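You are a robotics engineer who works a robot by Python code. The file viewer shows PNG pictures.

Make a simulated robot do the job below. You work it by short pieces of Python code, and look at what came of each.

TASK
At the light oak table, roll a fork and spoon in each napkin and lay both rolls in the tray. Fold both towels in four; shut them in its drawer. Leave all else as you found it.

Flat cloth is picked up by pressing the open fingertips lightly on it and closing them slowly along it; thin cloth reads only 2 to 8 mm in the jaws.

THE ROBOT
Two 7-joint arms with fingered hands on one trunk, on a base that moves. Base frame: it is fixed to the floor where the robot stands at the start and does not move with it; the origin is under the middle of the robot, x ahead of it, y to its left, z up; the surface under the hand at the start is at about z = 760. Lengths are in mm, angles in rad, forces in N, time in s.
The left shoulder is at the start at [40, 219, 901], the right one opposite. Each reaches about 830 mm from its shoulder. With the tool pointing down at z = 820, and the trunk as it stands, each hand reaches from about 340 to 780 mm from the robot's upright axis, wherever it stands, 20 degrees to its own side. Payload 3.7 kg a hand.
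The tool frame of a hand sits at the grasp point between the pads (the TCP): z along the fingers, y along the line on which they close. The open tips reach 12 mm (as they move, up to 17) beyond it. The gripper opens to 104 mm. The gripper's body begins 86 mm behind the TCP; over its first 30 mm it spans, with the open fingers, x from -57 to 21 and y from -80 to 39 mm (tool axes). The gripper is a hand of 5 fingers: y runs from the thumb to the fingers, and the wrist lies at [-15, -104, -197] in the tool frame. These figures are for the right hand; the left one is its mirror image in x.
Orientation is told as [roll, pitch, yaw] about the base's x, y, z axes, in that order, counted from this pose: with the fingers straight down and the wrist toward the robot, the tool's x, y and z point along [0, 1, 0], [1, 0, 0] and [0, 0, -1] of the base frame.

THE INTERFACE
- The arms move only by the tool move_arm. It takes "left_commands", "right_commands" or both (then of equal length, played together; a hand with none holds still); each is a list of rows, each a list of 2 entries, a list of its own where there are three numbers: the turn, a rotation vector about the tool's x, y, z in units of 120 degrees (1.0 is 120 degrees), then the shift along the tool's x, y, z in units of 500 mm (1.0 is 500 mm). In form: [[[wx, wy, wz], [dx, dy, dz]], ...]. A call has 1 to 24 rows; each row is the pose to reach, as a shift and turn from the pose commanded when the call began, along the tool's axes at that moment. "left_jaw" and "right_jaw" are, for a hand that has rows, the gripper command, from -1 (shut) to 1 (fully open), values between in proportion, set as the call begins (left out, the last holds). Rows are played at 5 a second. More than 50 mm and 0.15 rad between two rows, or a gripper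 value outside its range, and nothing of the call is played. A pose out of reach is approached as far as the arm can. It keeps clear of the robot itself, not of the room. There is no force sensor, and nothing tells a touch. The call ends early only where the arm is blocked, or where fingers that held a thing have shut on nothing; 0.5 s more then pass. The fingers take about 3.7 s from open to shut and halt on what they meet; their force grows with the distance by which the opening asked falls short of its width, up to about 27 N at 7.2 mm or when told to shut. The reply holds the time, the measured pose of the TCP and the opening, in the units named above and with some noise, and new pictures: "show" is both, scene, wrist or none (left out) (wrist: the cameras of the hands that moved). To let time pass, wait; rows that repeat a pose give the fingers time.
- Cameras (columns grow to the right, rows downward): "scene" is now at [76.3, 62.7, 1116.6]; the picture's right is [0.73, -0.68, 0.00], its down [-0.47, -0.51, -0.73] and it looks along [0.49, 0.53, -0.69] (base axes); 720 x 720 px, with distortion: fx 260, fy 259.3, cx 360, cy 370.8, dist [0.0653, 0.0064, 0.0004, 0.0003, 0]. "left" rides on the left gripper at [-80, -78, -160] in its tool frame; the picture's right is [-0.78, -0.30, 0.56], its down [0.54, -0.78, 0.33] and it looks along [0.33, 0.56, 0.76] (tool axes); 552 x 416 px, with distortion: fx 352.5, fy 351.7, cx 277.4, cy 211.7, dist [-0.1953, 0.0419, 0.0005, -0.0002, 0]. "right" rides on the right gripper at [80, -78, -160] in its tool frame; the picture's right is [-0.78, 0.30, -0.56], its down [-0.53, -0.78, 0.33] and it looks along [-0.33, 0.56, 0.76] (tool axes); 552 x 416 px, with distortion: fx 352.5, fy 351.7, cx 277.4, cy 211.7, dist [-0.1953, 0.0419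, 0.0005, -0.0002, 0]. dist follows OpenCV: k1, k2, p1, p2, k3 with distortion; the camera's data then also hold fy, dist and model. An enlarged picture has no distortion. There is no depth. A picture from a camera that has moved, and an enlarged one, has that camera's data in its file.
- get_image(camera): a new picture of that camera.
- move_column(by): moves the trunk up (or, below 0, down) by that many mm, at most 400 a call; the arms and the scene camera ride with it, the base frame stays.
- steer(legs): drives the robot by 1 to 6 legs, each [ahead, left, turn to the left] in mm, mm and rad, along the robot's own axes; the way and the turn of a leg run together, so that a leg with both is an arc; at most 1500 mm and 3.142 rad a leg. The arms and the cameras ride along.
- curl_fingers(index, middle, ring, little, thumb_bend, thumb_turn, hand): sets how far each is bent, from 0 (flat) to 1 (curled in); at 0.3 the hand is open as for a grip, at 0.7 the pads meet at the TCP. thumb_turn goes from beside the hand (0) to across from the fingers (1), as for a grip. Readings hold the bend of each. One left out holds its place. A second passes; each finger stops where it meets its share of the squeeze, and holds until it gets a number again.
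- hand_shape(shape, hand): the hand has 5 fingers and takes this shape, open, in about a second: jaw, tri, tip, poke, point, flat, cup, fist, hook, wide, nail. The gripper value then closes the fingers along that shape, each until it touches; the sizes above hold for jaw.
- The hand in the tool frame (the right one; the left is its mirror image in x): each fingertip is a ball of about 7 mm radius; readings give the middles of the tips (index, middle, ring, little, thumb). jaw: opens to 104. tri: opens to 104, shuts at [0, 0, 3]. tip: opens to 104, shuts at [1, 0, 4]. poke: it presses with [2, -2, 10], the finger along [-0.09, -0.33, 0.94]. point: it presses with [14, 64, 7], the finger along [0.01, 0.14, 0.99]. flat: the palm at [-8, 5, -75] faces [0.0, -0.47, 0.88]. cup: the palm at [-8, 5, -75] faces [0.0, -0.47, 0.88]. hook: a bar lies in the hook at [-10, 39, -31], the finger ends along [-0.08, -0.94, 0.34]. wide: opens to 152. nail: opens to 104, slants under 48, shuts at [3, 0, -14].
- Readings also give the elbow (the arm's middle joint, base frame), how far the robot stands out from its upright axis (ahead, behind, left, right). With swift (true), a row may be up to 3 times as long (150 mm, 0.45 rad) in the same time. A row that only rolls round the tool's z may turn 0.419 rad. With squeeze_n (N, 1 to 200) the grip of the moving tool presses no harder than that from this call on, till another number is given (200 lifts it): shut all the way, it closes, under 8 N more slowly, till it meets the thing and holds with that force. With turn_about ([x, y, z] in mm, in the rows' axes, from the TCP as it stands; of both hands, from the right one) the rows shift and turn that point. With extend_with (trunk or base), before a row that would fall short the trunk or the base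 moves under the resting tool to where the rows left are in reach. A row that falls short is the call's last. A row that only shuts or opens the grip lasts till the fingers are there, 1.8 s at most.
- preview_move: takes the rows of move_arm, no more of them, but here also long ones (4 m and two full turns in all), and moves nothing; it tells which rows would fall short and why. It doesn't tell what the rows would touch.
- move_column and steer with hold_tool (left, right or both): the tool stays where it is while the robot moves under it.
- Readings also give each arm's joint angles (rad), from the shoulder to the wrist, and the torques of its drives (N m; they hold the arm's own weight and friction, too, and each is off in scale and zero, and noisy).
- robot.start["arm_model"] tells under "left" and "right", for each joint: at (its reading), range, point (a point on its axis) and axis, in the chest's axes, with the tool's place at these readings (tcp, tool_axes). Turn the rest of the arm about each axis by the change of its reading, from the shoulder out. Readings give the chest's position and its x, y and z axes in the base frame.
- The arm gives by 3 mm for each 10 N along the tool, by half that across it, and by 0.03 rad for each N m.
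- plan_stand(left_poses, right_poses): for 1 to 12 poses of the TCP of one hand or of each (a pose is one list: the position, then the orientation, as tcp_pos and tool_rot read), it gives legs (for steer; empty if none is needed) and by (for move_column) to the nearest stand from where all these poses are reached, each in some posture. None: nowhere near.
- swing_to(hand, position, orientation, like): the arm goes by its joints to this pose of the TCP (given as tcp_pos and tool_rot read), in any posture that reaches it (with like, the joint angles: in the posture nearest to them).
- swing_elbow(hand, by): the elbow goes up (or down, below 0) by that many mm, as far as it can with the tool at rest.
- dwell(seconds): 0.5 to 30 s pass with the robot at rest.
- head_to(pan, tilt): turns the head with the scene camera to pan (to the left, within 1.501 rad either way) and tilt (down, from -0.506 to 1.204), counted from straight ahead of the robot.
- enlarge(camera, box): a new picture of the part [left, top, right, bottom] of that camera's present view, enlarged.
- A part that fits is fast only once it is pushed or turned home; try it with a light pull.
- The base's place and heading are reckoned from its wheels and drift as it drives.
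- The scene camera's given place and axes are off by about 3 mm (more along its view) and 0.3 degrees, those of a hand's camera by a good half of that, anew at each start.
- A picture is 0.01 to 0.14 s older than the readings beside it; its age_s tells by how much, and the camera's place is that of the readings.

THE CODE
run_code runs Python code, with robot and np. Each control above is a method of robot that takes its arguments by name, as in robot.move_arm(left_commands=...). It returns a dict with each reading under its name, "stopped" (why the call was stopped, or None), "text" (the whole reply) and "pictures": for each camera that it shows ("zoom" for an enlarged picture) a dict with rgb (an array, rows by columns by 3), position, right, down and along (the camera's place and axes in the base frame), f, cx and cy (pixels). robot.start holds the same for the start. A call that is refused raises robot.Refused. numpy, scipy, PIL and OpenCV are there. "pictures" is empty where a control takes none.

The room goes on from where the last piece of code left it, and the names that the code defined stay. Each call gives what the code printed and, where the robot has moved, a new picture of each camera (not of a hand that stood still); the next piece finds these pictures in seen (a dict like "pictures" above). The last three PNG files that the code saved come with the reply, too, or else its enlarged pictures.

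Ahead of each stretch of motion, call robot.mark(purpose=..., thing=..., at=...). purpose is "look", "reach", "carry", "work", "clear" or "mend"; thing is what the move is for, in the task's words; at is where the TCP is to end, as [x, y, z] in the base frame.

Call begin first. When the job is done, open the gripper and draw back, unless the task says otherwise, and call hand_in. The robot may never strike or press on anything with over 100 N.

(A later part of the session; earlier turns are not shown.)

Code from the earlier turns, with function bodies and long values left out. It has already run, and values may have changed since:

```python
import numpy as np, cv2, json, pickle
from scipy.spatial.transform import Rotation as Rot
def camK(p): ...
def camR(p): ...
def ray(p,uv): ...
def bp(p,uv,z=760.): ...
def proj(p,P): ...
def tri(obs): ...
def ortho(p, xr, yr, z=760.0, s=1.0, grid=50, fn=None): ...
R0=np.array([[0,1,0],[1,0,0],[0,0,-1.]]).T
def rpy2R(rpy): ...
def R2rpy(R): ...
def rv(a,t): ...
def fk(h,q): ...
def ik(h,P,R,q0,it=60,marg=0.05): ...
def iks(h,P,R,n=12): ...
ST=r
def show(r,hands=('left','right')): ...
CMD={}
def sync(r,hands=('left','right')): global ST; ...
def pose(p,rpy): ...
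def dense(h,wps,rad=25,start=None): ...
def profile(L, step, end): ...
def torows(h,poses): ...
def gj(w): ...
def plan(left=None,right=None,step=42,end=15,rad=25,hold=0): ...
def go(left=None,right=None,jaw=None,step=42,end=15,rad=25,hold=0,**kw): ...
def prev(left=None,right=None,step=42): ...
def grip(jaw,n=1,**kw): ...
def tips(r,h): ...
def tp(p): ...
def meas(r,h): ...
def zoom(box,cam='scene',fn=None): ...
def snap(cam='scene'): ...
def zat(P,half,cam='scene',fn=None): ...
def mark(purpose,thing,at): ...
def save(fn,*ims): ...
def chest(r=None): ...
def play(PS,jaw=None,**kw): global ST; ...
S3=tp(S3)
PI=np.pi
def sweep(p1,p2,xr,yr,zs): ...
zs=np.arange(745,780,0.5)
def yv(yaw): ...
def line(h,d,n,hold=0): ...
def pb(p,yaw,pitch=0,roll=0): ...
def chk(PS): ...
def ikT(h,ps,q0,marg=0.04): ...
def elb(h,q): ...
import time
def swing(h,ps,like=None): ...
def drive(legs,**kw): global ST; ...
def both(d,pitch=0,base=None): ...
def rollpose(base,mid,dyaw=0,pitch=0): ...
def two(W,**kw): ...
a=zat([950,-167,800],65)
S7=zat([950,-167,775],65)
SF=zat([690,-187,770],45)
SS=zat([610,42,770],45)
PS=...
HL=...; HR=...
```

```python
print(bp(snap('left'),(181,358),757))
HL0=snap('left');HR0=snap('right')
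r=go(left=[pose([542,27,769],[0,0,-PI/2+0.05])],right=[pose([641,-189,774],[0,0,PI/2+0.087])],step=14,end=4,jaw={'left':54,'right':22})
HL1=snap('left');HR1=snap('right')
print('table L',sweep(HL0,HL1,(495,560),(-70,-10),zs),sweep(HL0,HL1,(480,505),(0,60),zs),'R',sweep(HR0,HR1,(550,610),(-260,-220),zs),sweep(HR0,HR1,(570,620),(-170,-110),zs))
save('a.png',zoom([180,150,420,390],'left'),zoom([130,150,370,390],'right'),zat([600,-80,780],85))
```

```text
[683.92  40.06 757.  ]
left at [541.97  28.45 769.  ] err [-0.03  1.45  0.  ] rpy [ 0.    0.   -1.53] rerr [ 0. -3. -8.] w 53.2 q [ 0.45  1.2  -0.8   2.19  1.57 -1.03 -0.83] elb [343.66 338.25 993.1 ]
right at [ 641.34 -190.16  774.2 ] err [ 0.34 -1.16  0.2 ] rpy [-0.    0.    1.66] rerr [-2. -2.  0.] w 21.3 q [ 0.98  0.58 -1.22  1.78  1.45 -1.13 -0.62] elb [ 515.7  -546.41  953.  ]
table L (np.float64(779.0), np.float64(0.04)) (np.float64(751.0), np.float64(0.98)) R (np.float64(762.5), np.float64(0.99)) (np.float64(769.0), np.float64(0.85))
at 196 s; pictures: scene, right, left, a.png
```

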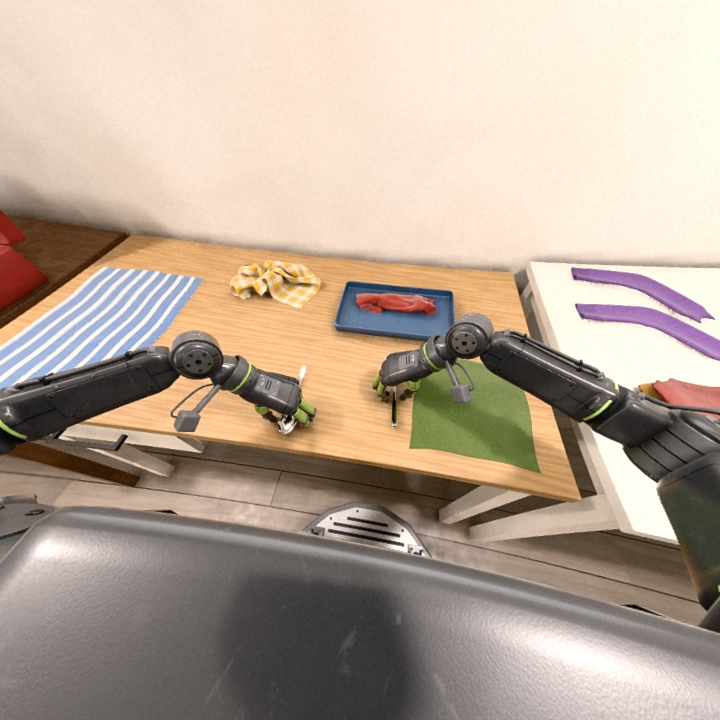

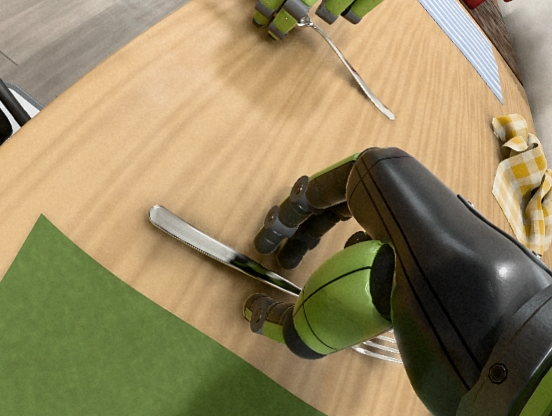

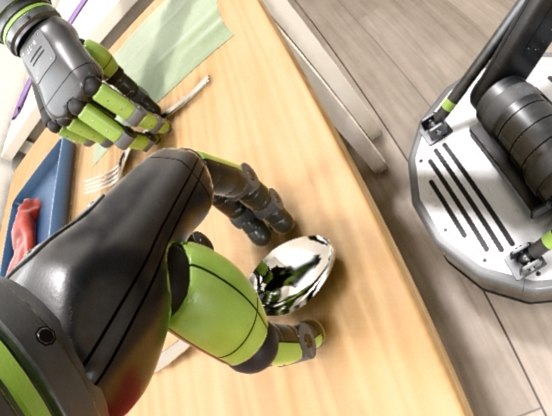

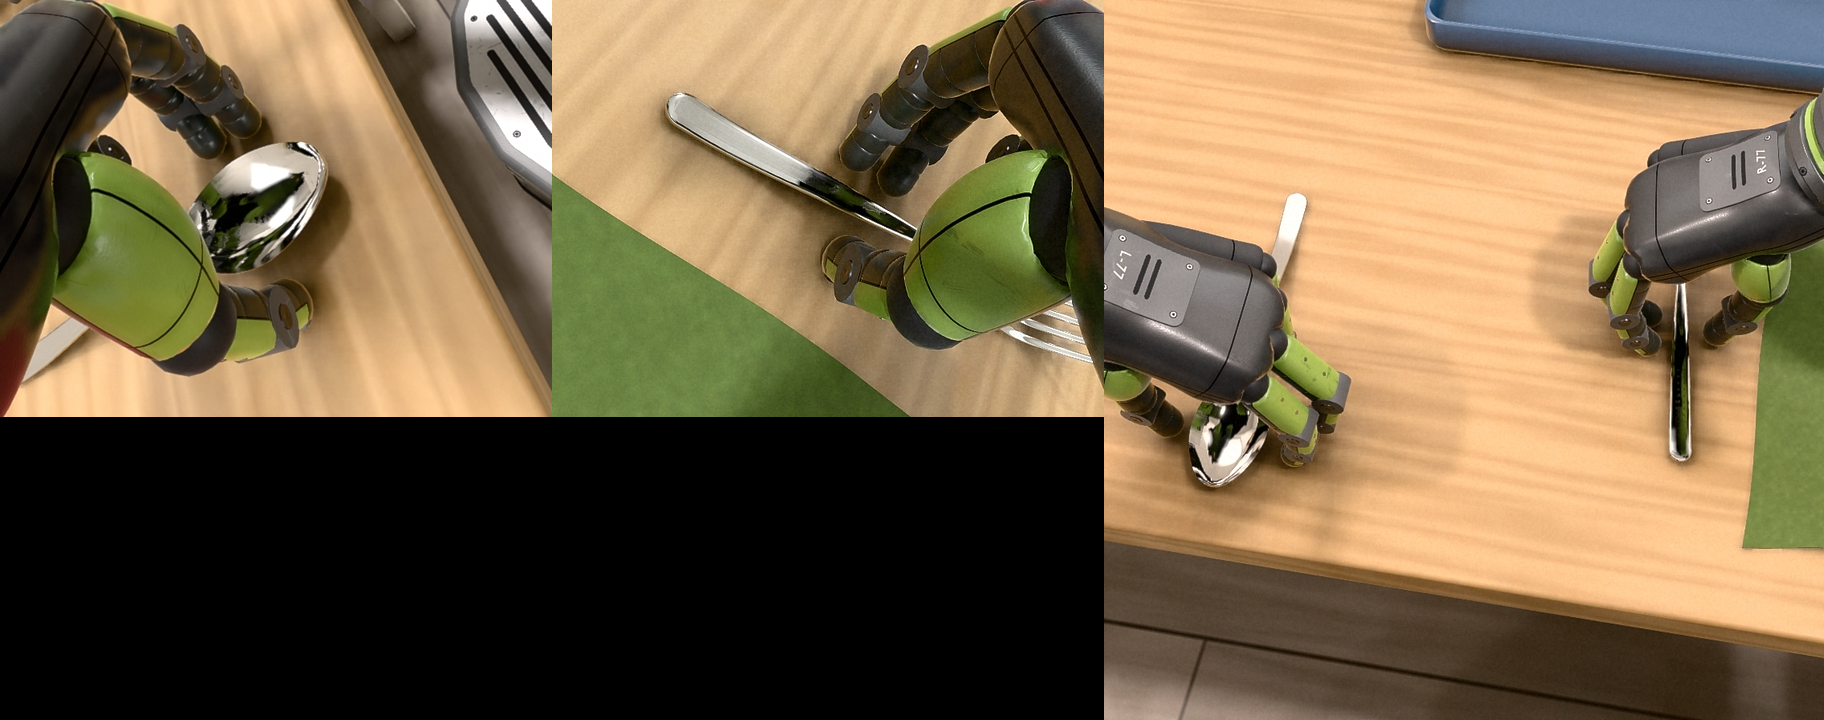

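```python
r=play({'left':line('left',[0,0,1.5],1,5),'right':line('right',[0,0.5,0],1,5)},jaw={'left':0,'right':0},squeeze_n=8)
print(r['left_fingertips'],r['right_fingertips'])
save('a.png',zoom([180,150,420,390],'left'),zoom([130,150,370,390],'right'))
mark('carry','the fork and spoon, onto the green napkin',[610,-360,800])
r=play({'left':line('left',[0,0,24],3,0),'right':line('right',[0,0,24],3,0)})
time.sleep(0.5)
print(r['left_fingertips'],r['right_fingertips'])
save('b.png',zoom([180,150,420,390],'left'),zoom([130,150,370,390],'right'),zat([600,-80,790],85))
```

```text
left at [541.63  28.9  768.9 ] err [-0.37  1.9  -1.6 ] rpy [ 0.    0.   -1.53] rerr [ 3. -2. -8.] w 29.7 q [ 0.45  1.2  -0.8   2.19  1.57 -1.04 -0.82] elb [344.47 338.24 992.9 ]
right at [ 641.1  -189.72  775.4 ] err [ 0.1  -1.22  1.4 ] rpy [-0.    0.    1.66] rerr [-2. -2.  0.] w 2.0 q [ 0.98  0.58 -1.22  1.78  1.45 -1.13 -0.62] elb [ 516.86 -545.36  952.8 ]
[[-7.5, 18.5, 3.0], [9.1, 18.1, 2.0], [24.6, -7.2, -58.1], [35.9, -7.6, -64.5], [-1.3, -16.5, 1.2]] [[8.9, 6.0, 4.5], [-8.8, 7.0, 3.9], [-25.0, -6.9, -60.9], [-35.8, -6.8, -66.8], [-0.1, -11.1, 3.4]]
left at [541.94  28.25 793.3 ] err [-0.06  1.25 -1.2 ] rpy [ 0.    0.   -1.53] rerr [ 3. -2. -8.] w 14.0 q [ 0.49  1.22 -0.77  2.23  1.61 -1.08 -0.78] elb [ 345.88  341.07 1001.1 ]
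right at [ 641.44 -189.46  798.7 ] err [ 0.44 -0.96  0.7 ] rpy [-0.    0.    1.66] rerr [-2. -2.  1.] w 0.8 q [ 1.02  0.58 -1.2   1.81  1.47 -1.17 -0.58] elb [ 521.75 -547.16  961.8 ]
[[-7.7, 7.8, 2.0], [9.7, 9.5, 1.5], [24.7, -6.1, -65.1], [37.1, -6.4, -69.6], [-0.8, -6.9, 0.1]] [[9.1, 2.7, 3.7], [-9.5, 3.0, 3.5], [-25.2, -5.8, -63.6], [-36.6, -5.7, -69.9], [-0.1, -5.0, 1.1]]
at 198 s; pictures: scene, right, left, a.png, b.png
```

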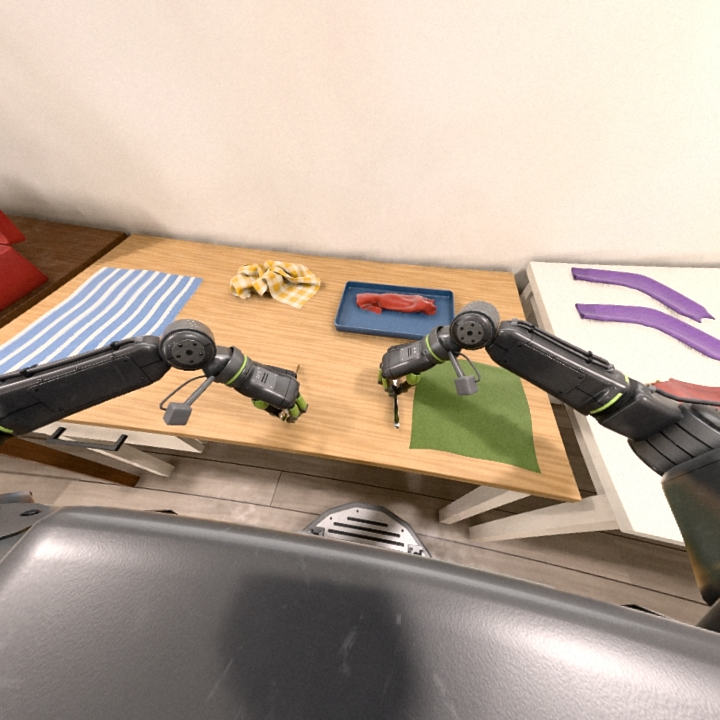

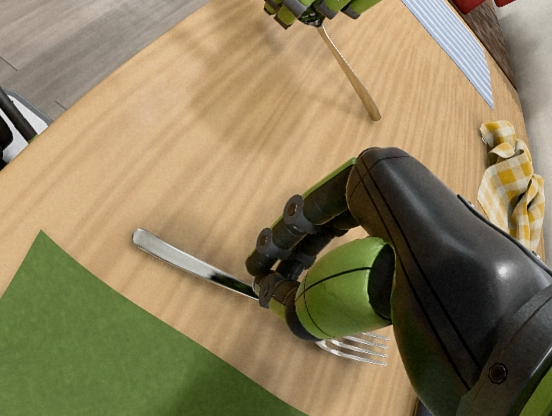

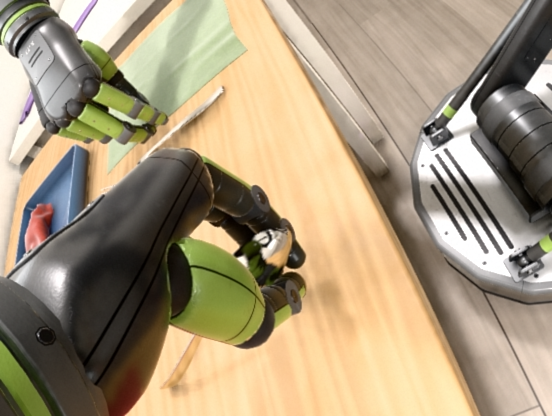

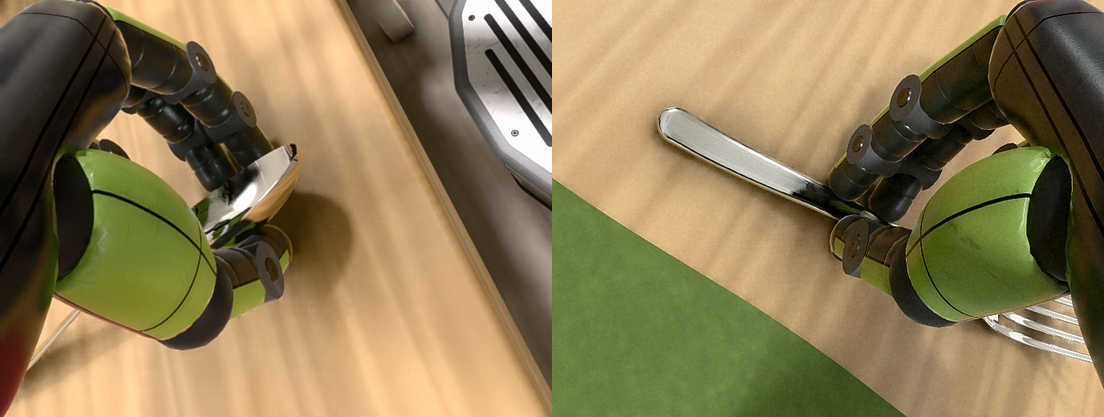

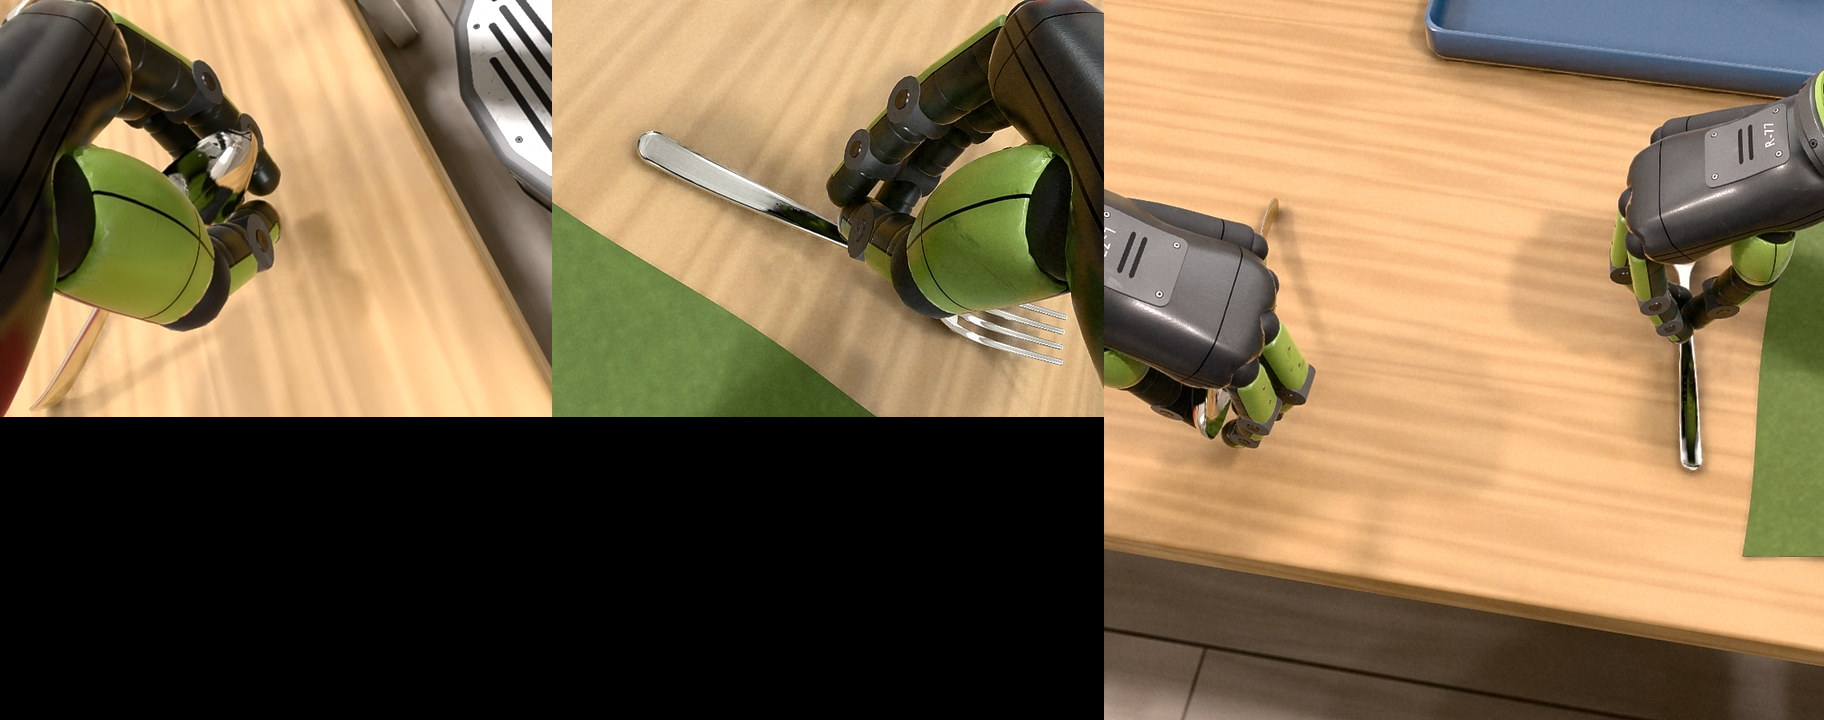

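```python
mark('mend','the fork and spoon, grip them anew',[644,-189,771])
r=play({'left':line('left',[0,0,-23],3,0),'right':line('right',[2,0,-14],3,0)},jaw={'right':24})
r=play({'left':line('left',[0,0,0],7,0),'right':line('right',[0,0,0],7,0)},jaw={'left':52})
time.sleep(0.5)
HL=snap('left');HR=snap('right')
save('a.png',ortho(HL,(490,700),(-20,100),766,3,10),ortho(HR,(560,770),(-240,-140),770,3,10),zat([600,-80,780],85))
```

```text
left at [542.13  28.83 770.1 ] err [ 0.13  1.83 -1.4 ] rpy [ 0.    0.   -1.53] rerr [  3.  -3. -10.] w 6.7 q [ 0.45  1.2  -0.8   2.19  1.57 -1.04 -0.82] elb [343.49 338.48 992.9 ]
right at [ 643.46 -189.44  784.2 ] err [ 0.46 -0.94  0.2 ] rpy [-0.    0.    1.66] rerr [-2. -2.  0.] w 24.4 q [ 0.99  0.57 -1.21  1.79  1.46 -1.15 -0.61] elb [ 518.92 -545.75  956.  ]
left at [542.11  28.73 770.4 ] err [ 0.11  1.73 -1.1 ] rpy [ 0.    0.   -1.53] rerr [ 3. -2. -8.] w 52.1 q [ 0.45  1.2  -0.8   2.19  1.57 -1.04 -0.82] elb [343.49 338.48 992.9 ]
right at [ 643.57 -189.36  784.5 ] err [ 0.57 -0.86  0.5 ] rpy [-0.    0.    1.66] rerr [-2. -2.  0.] w 24.6 q [ 0.99  0.57 -1.21  1.79  1.46 -1.15 -0.61] elb [ 518.92 -545.75  956.8 ]
at 202 s; pictures: scene, right, left, a.png
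```

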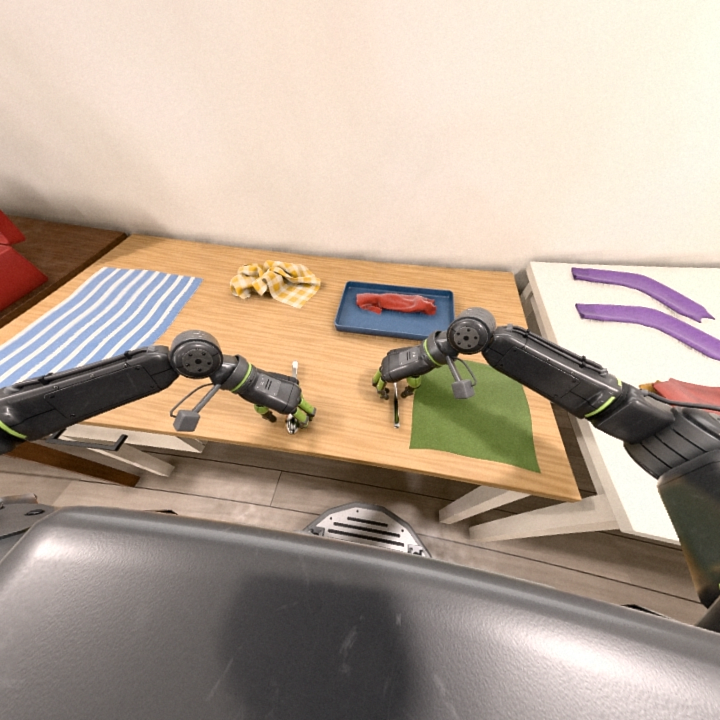

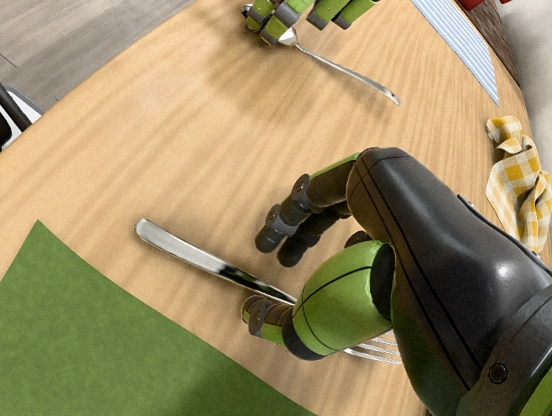

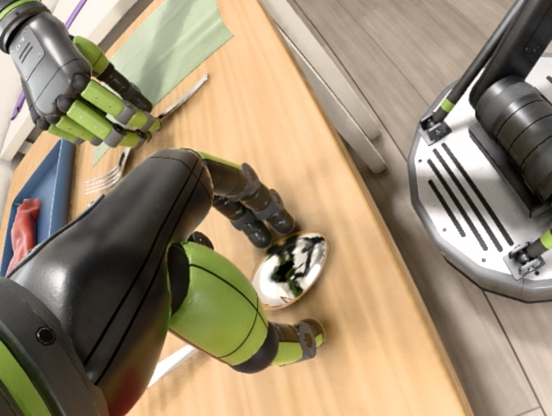

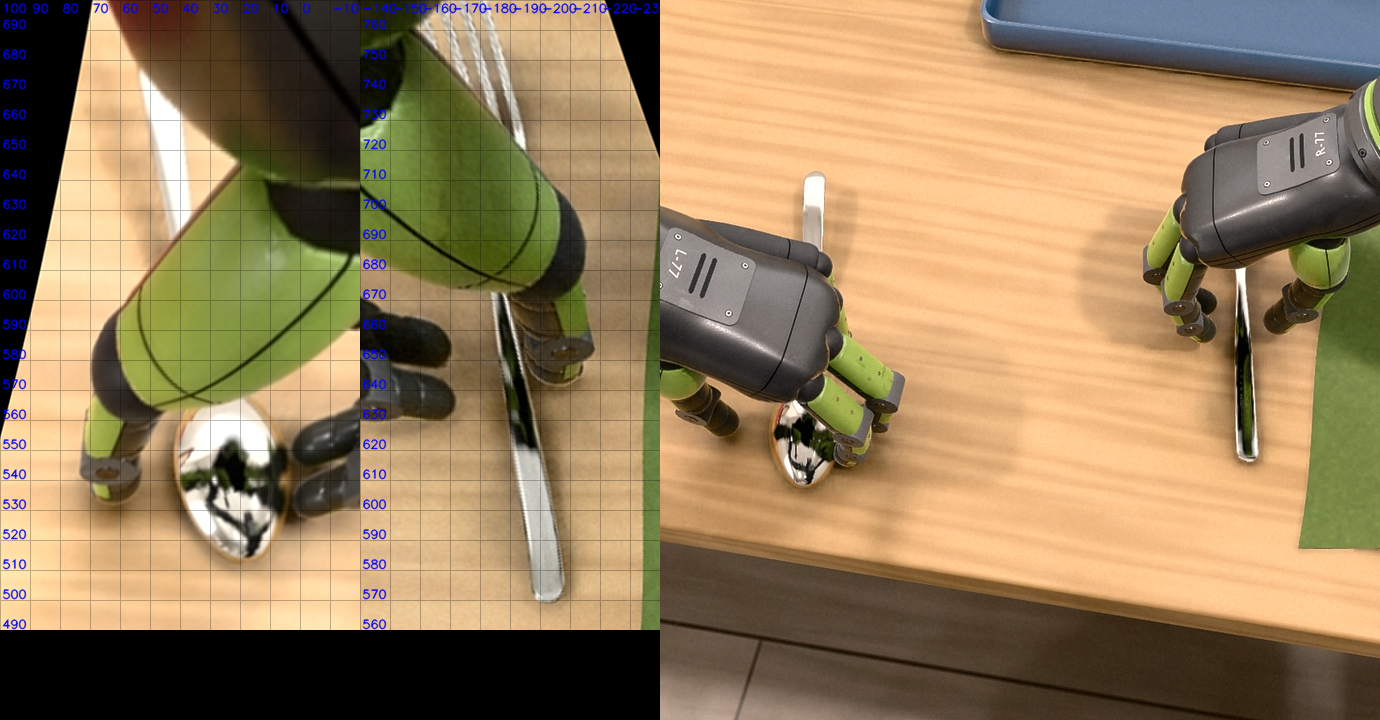

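```python
HRs=zoom([230,0,430,150],'right')
r=go(left=[pose([545,28,795],[0,0,-PI/2+0.05]),pose([620,39,792],[0,0,-PI/2+0.17])],jaw={'left':24},step=24,end=10,rad=15)
HL=zoom([150,130,500,416],'left');HRs=zoom([200,0,450,188],'right');SS=zat([610,42,770],45)
save('a.png',ortho(HL,(500,720),(-10,110),756.5,3.5,10),ortho(HRs,(500,720),(-10,110),761,3.5,10),ortho(SS,(500,720),(-10,110),765,3.5,10))
print(HL['position'],HRs['position'],SS['position'])
```

```text
left at [620.23  40.55 791.5 ] err [ 0.23  1.55 -0.5 ] rpy [ 0.01  0.   -1.4 ] rerr [ 1. -5. -4.] w 23.0 q [ 0.63  1.09 -0.79  1.98  1.61 -1.14 -0.78] elb [381.86 321.96 979.8 ]
[527.43 103.72 952.  ] [ 569.98 -273.72  945.2 ] [ 333.83 -159.34 1301.6 ]
at 204 s; pictures: scene, left, a.png
```

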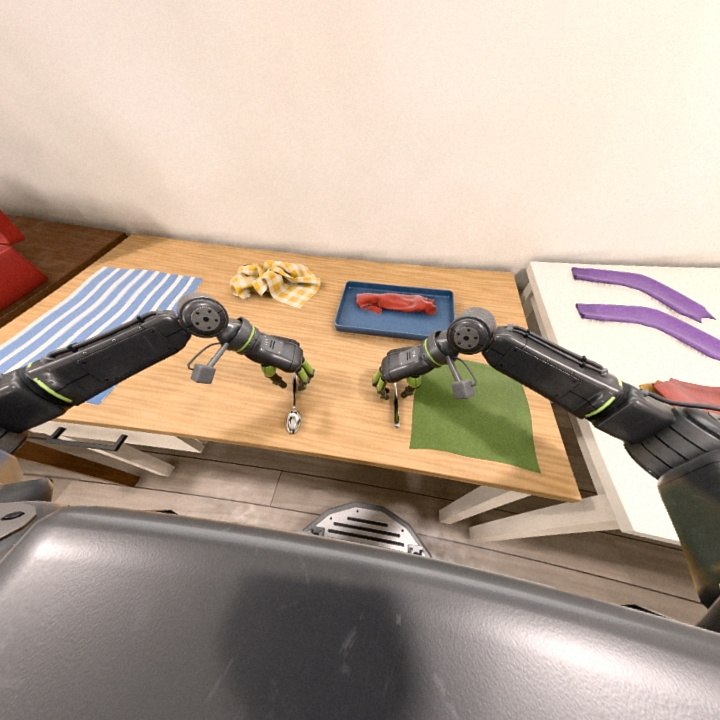

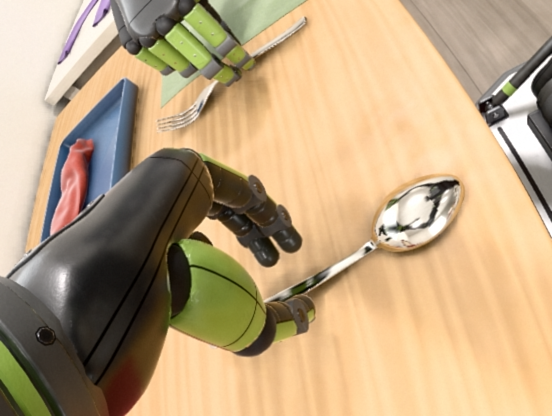

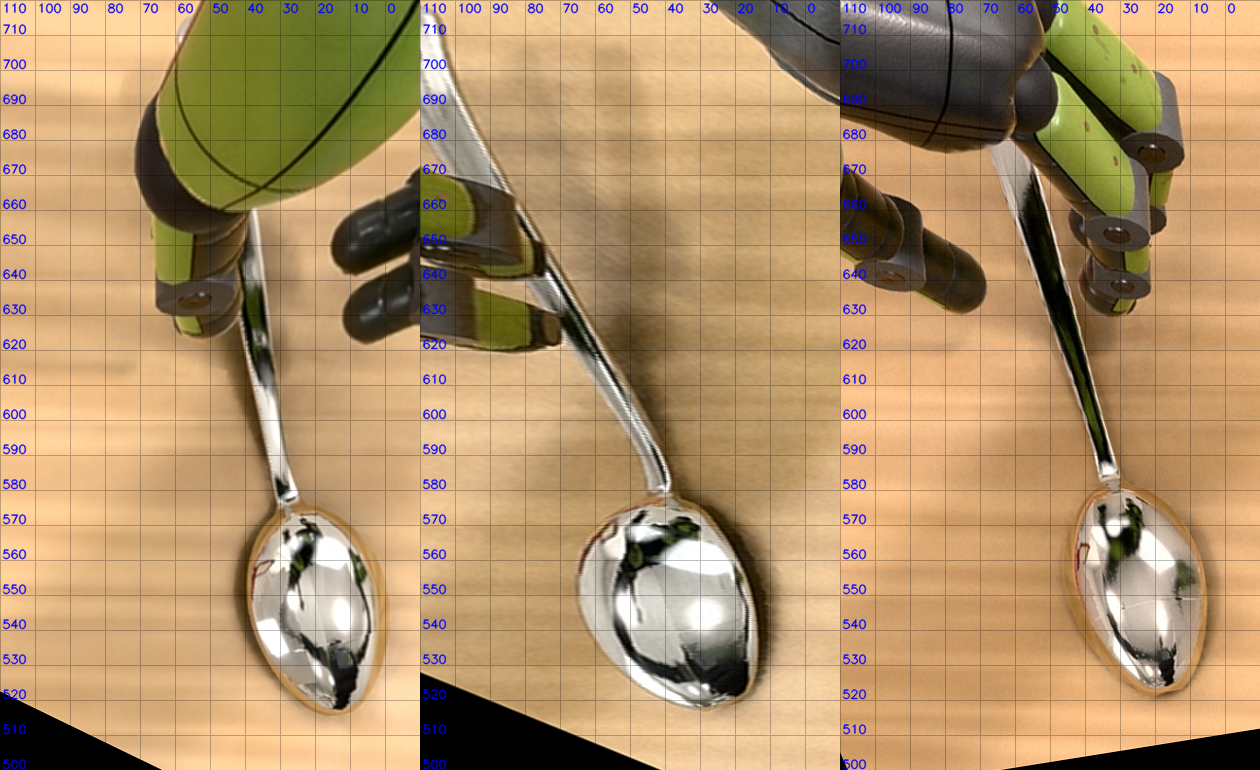

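```python
def ptool(p,yaw,ry=0,rx=0): return (np.array(p,float),Rot.from_euler('z',yaw).as_matrix()@R0@Rot.from_euler('y',ry).as_matrix()@Rot.from_euler('x',rx).as_matrix())
T=ptool([620,38.5,770.5],-PI/2+0.23,0.18);print('tool x',T[1][:,0])
if T[1][2,0]<0: T=ptool([620,38.5,770.5],-PI/2+0.23,-0.18)
r=go(left=[T],right=[pose([645,-189.5,770],[0,0,PI/2+0.12])],step=10,end=3)
print(tips(r,'left')[[0,1,4]],tips(r,'right')[[0,1,4]])
save('a.png',zoom([200,180,380,360],'left'),zoom([170,180,350,360],'right'))
```

```text
tool x [0.96 0.22 0.18]
left at [619.54  39.23 770.3 ] err [-0.46  0.73 -0.2 ] rpy [ 0.18 -0.   -1.35] rerr [-1. -2. -5.] w 23.0 q [ 0.51  1.15 -0.81  2.1   1.37 -0.92 -0.7 ] elb [357.82 331.21 983.  ]
right at [ 644.68 -190.12  774.1 ] err [-0.32 -0.62  4.1 ] rpy [ 0.   -0.    1.69] rerr [2. 0. 2.] w 24.9 q [ 0.98  0.56 -1.21  1.75  1.48 -1.15 -0.68] elb [ 518.36 -542.54  952.1 ]
[[616.56  19.05 764.71]
 [632.21  23.25 768.4 ]
 [615.09  58.93 767.73]] [[ 633.43 -172.35  770.34]
 [ 650.65 -170.64  770.44]
 [ 646.89 -209.79  770.76]]
at 206 s; pictures: scene, right, left, a.png
```

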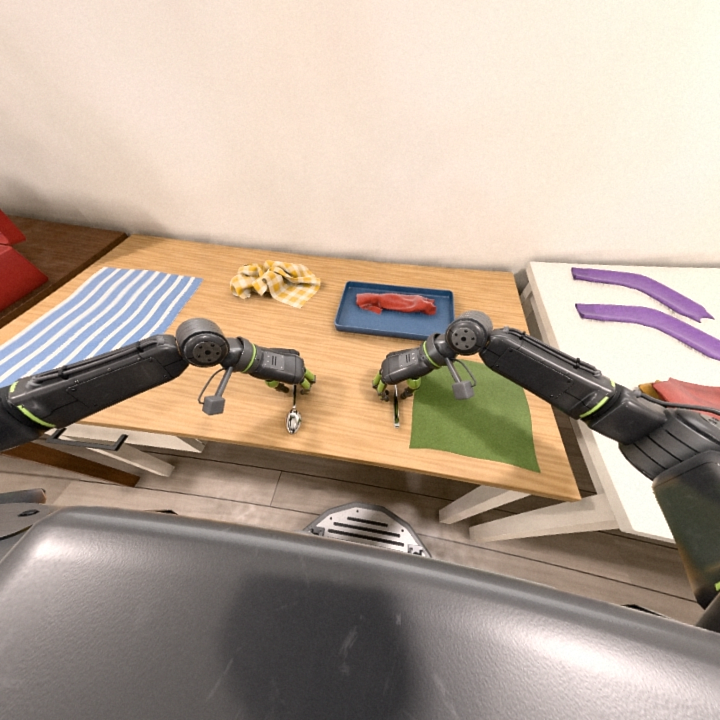

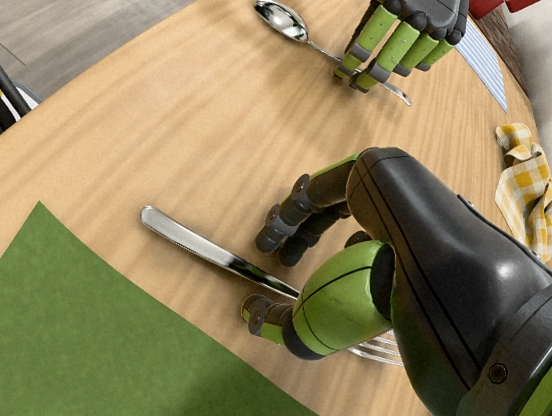

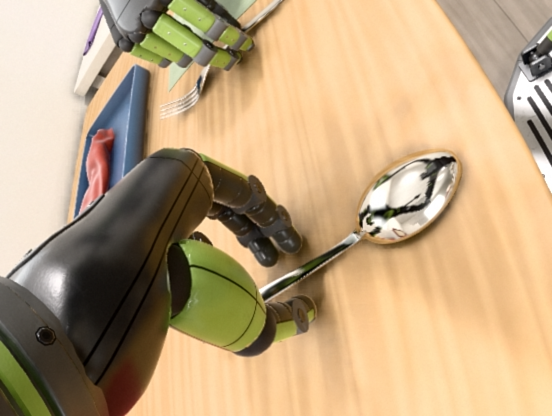

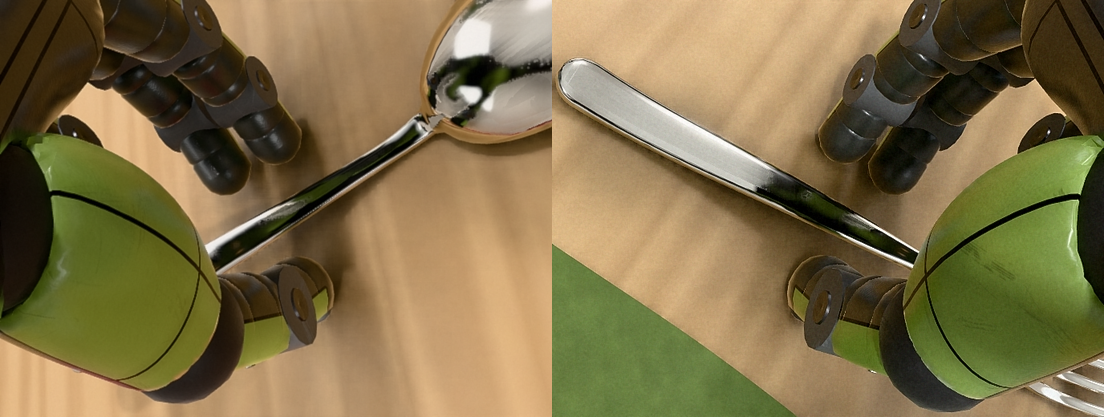

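```python
ZF=zoom([140,0,320,135],'left')
save('a.png',ortho(ZF,(560,790),(-260,-150),757,3.5,10),ortho(HL0,(560,790),(-260,-150),757,3.5,10),ortho(SF,(560,790),(-260,-150),765,3.5,10))
print(ZF['position'],HL0['position'])
```

```text
[497.07  91.03 914.3 ] [456.09 111.24 965.3 ]
at 206 s; pictures: a.png
```

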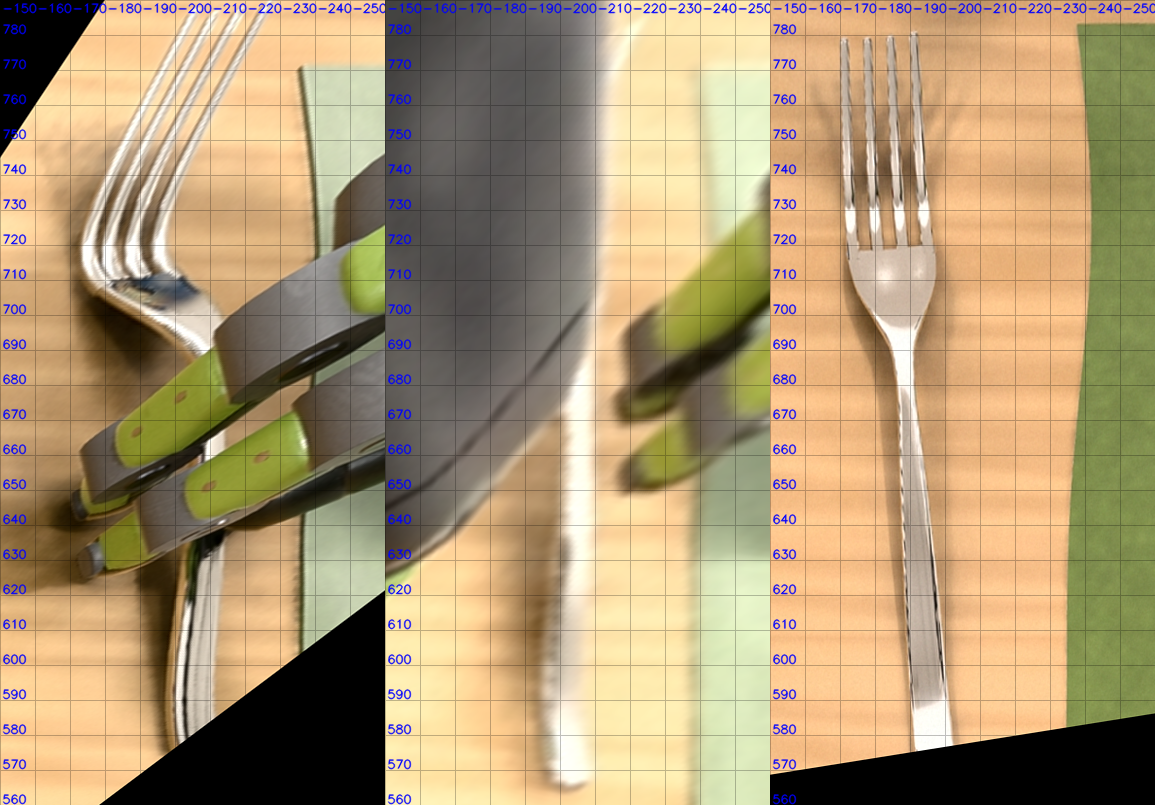

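```python
r=go(right=[pose([650,-189,777],[0,0,PI/2+0.12]),pose([664,-187,777],[0,0,PI/2+0.12]),pose([664,-187,771.5],[0,0,PI/2+0.12])],step=10,end=4,rad=4)
r=play({'left':line('left',[0,0,-1],1,5),'right':line('right',[0,0,0],1,5)},jaw={'left':0,'right':0},squeeze_n=9)
print(r['left_fingertips'],r['right_fingertips'])
save('a.png',zoom([200,180,380,360],'left'),zoom([170,180,350,360],'right'))
mark('carry','the fork and spoon, onto the green napkin',[610,-360,800])
r=play({'left':line('left',[0,0,18],3,0),'right':line('right',[0,0,18],3,0)})
time.sleep(0.5)
print(r['left_fingertips'],r['right_fingertips'])
save('b.png',zoom([150,100,520,400],'left'),zoom([100,150,450,400],'right'),zat([600,-80,790],85))
```

```text
right at [ 664.19 -187.82  774.  ] err [ 0.19 -0.82  2.5 ] rpy [ 0.   -0.    1.69] rerr [2. 0. 2.] w 25.2 q [ 1.    0.53 -1.2   1.67  1.5  -1.16 -0.73] elb [ 525.91 -532.7   953.1 ]
left at [619.45  39.34 769.5 ] err [-0.55  0.84  0.  ] rpy [ 0.18  0.   -1.35] rerr [-0.  0. -5.] w 2.0 q [ 0.51  1.15 -0.81  2.1   1.37 -0.92 -0.7 ] elb [356.73 331.36 982.9 ]
right at [ 664.88 -188.63  774.1 ] err [ 0.88 -1.63  2.6 ] rpy [-0.    0.    1.69] rerr [ 0. -2.  3.] w 2.2 q [ 1.    0.53 -1.2   1.66  1.5  -1.16 -0.73] elb [ 525.8  -532.78  953.8 ]
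[[-7.8, 5.0, 3.6], [9.1, 4.3, 3.7], [25.4, -6.8, -58.8], [36.0, -7.6, -64.5], [0.3, -5.4, 0.9]] [[8.2, 6.2, 3.7], [-7.5, 4.8, 3.7], [-25.5, -7.0, -58.3], [-35.9, -7.7, -65.1], [-0.3, -12.1, 3.7]]
STOPPED stopped in row 3 (left hand): the held thing left the tool; the commanded pose is now the measured one
clock: 210.0
left_tcp_pos: [608.3, 125.7, 786.2]
left_tool_rot: [0.18, 0.0, -1.206]
left_gripper_width: 0.0
left_shape: tri
left_bend: [0.7, 0.71, 1.0, 1.0, 0.71, 1.0]
left_fingertips: [[-7.5, 4.8, 3.9], [7.9, 3.2, 2.5], [25.4, -5.2, -66.7], [37.4, -5.0, -69.7], [-0.6, -3.6, 2.1]]
left_joint angles: [0.532, 1.164, -0.787, 2.131, 1.396, -0.949, -0.677]
left_joint torques: [4.8, 10.41, 5.2, 3.11, 0.23, 0.4, 0.07]
left_elbow: [308.1, 381.0, 988.9]
right_tcp_pos: [683.7, -93.1, 789.5]
right_tool_rot: [0.0, -0.002, 1.833]
right_gripper_width: 0.8
right_shape: tri
right_bend: [0.7, 0.7, 1.0, 1.0, 0.
left at [619.89  39.59 786.2 ] err [0. 0. 0.] rpy [ 0.18  0.   -1.35] rerr [0. 0. 0.] w 0.0 q [ 0.53  1.16 -0.79  2.13  1.4  -0.95 -0.68] elb [358.25 334.28 988.9 ]
right at [ 664.02 -187.59  789.5 ] err [0. 0. 0.] rpy [ 0.   -0.    1.69] rerr [0. 0. 0.] w 0.8 q [ 1.02  0.53 -1.19  1.69  1.52 -1.19 -0.7 ] elb [ 528.67 -533.9   959.8 ]
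[[-7.5, 4.8, 3.9], [7.9, 3.2, 2.5], [25.4, -5.2, -66.7], [37.4, -5.0, -69.7], [-0.6, -3.6, 2.1]] [[8.9, 6.3, 3.6], [-7.5, 4.8, 3.7], [-25.2, -5.4, -65.7], [-37.8, -5.6, -70.8], [-0.3, -12.1, 3.7]]
at 210 s; pictures: scene, right, left, a.png, b.png
```

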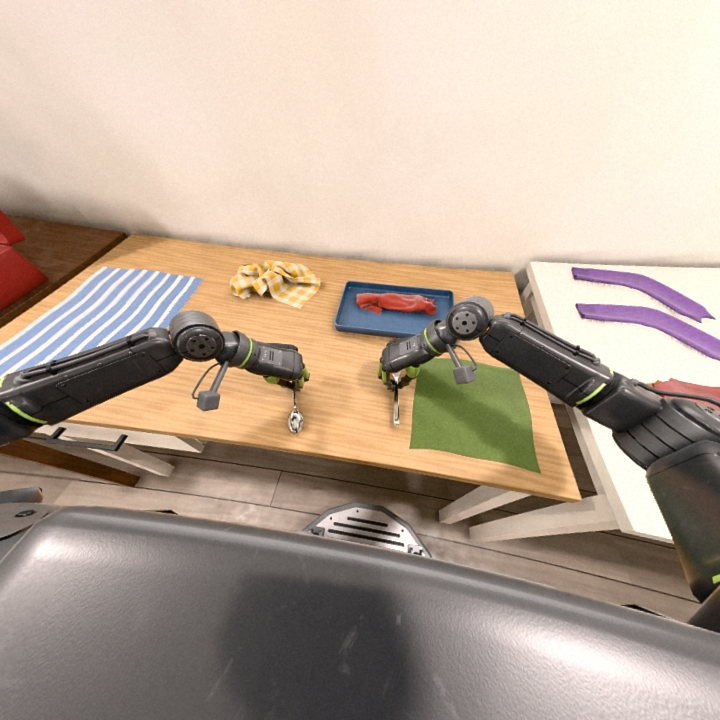

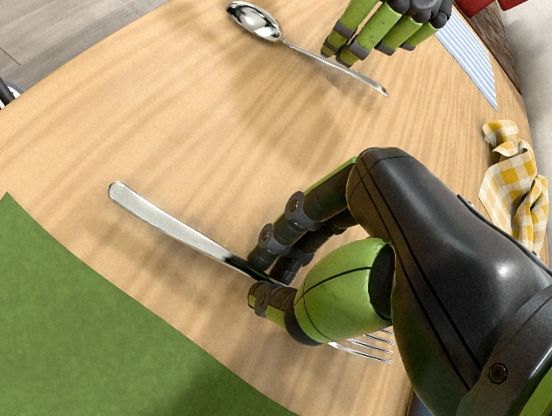

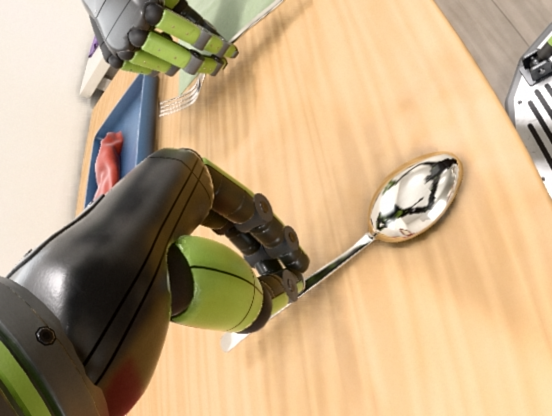

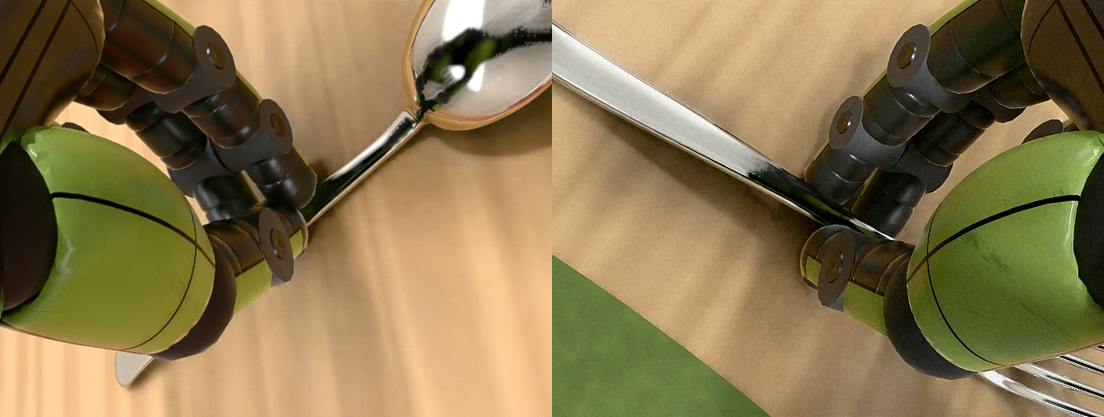

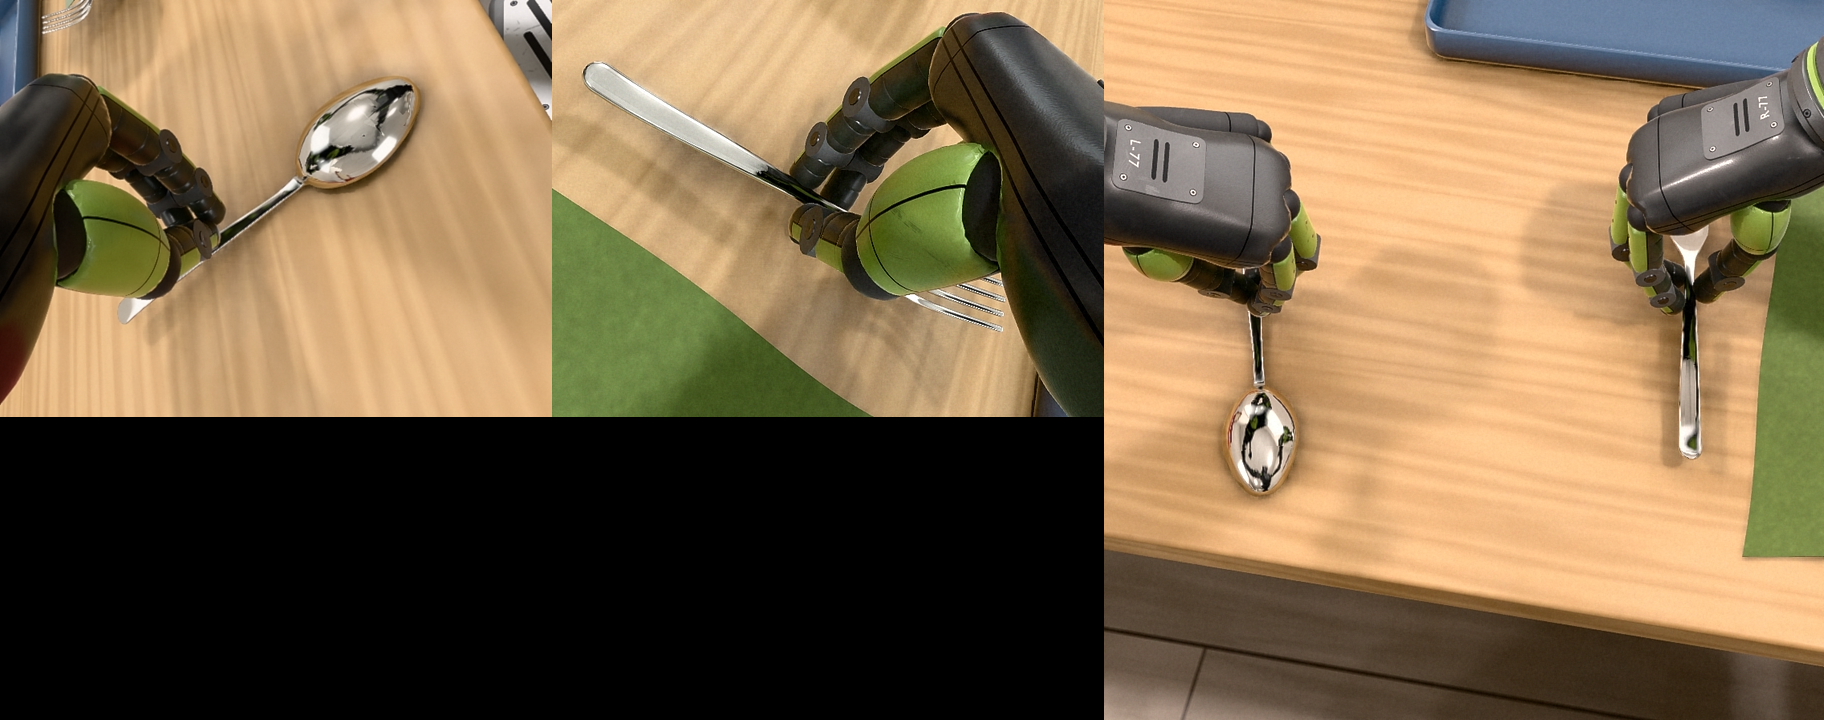

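```python
ps=snap('scene'); pl=snap('left'); pr=snap('right')
save('a.png',ps)
save('b.png',pl,pr)
z1=zat([600,30,765],60)
o=ortho(z1,(500,740),(-60,120),z=768,s=3.5,grid=20)
save('c.png',z1,o)
print(meas(ST,'left'),tips(ST,'left'))
```

```text
(array([619.89,  39.59, 786.2 ]), array([[ 0.96,  0.22,  0.17],
       [ 0.22, -0.97,  0.04],
       [ 0.18,  0.  , -0.98]])) [[614.45  33.42 781.02]
 [628.62  38.3  785.15]
 [631.45  47.56 856.37]
 [642.48  49.88 861.47]
 [618.88  43.05 784.03]]
at 210 s; pictures: a.png, b.png, c.png
```

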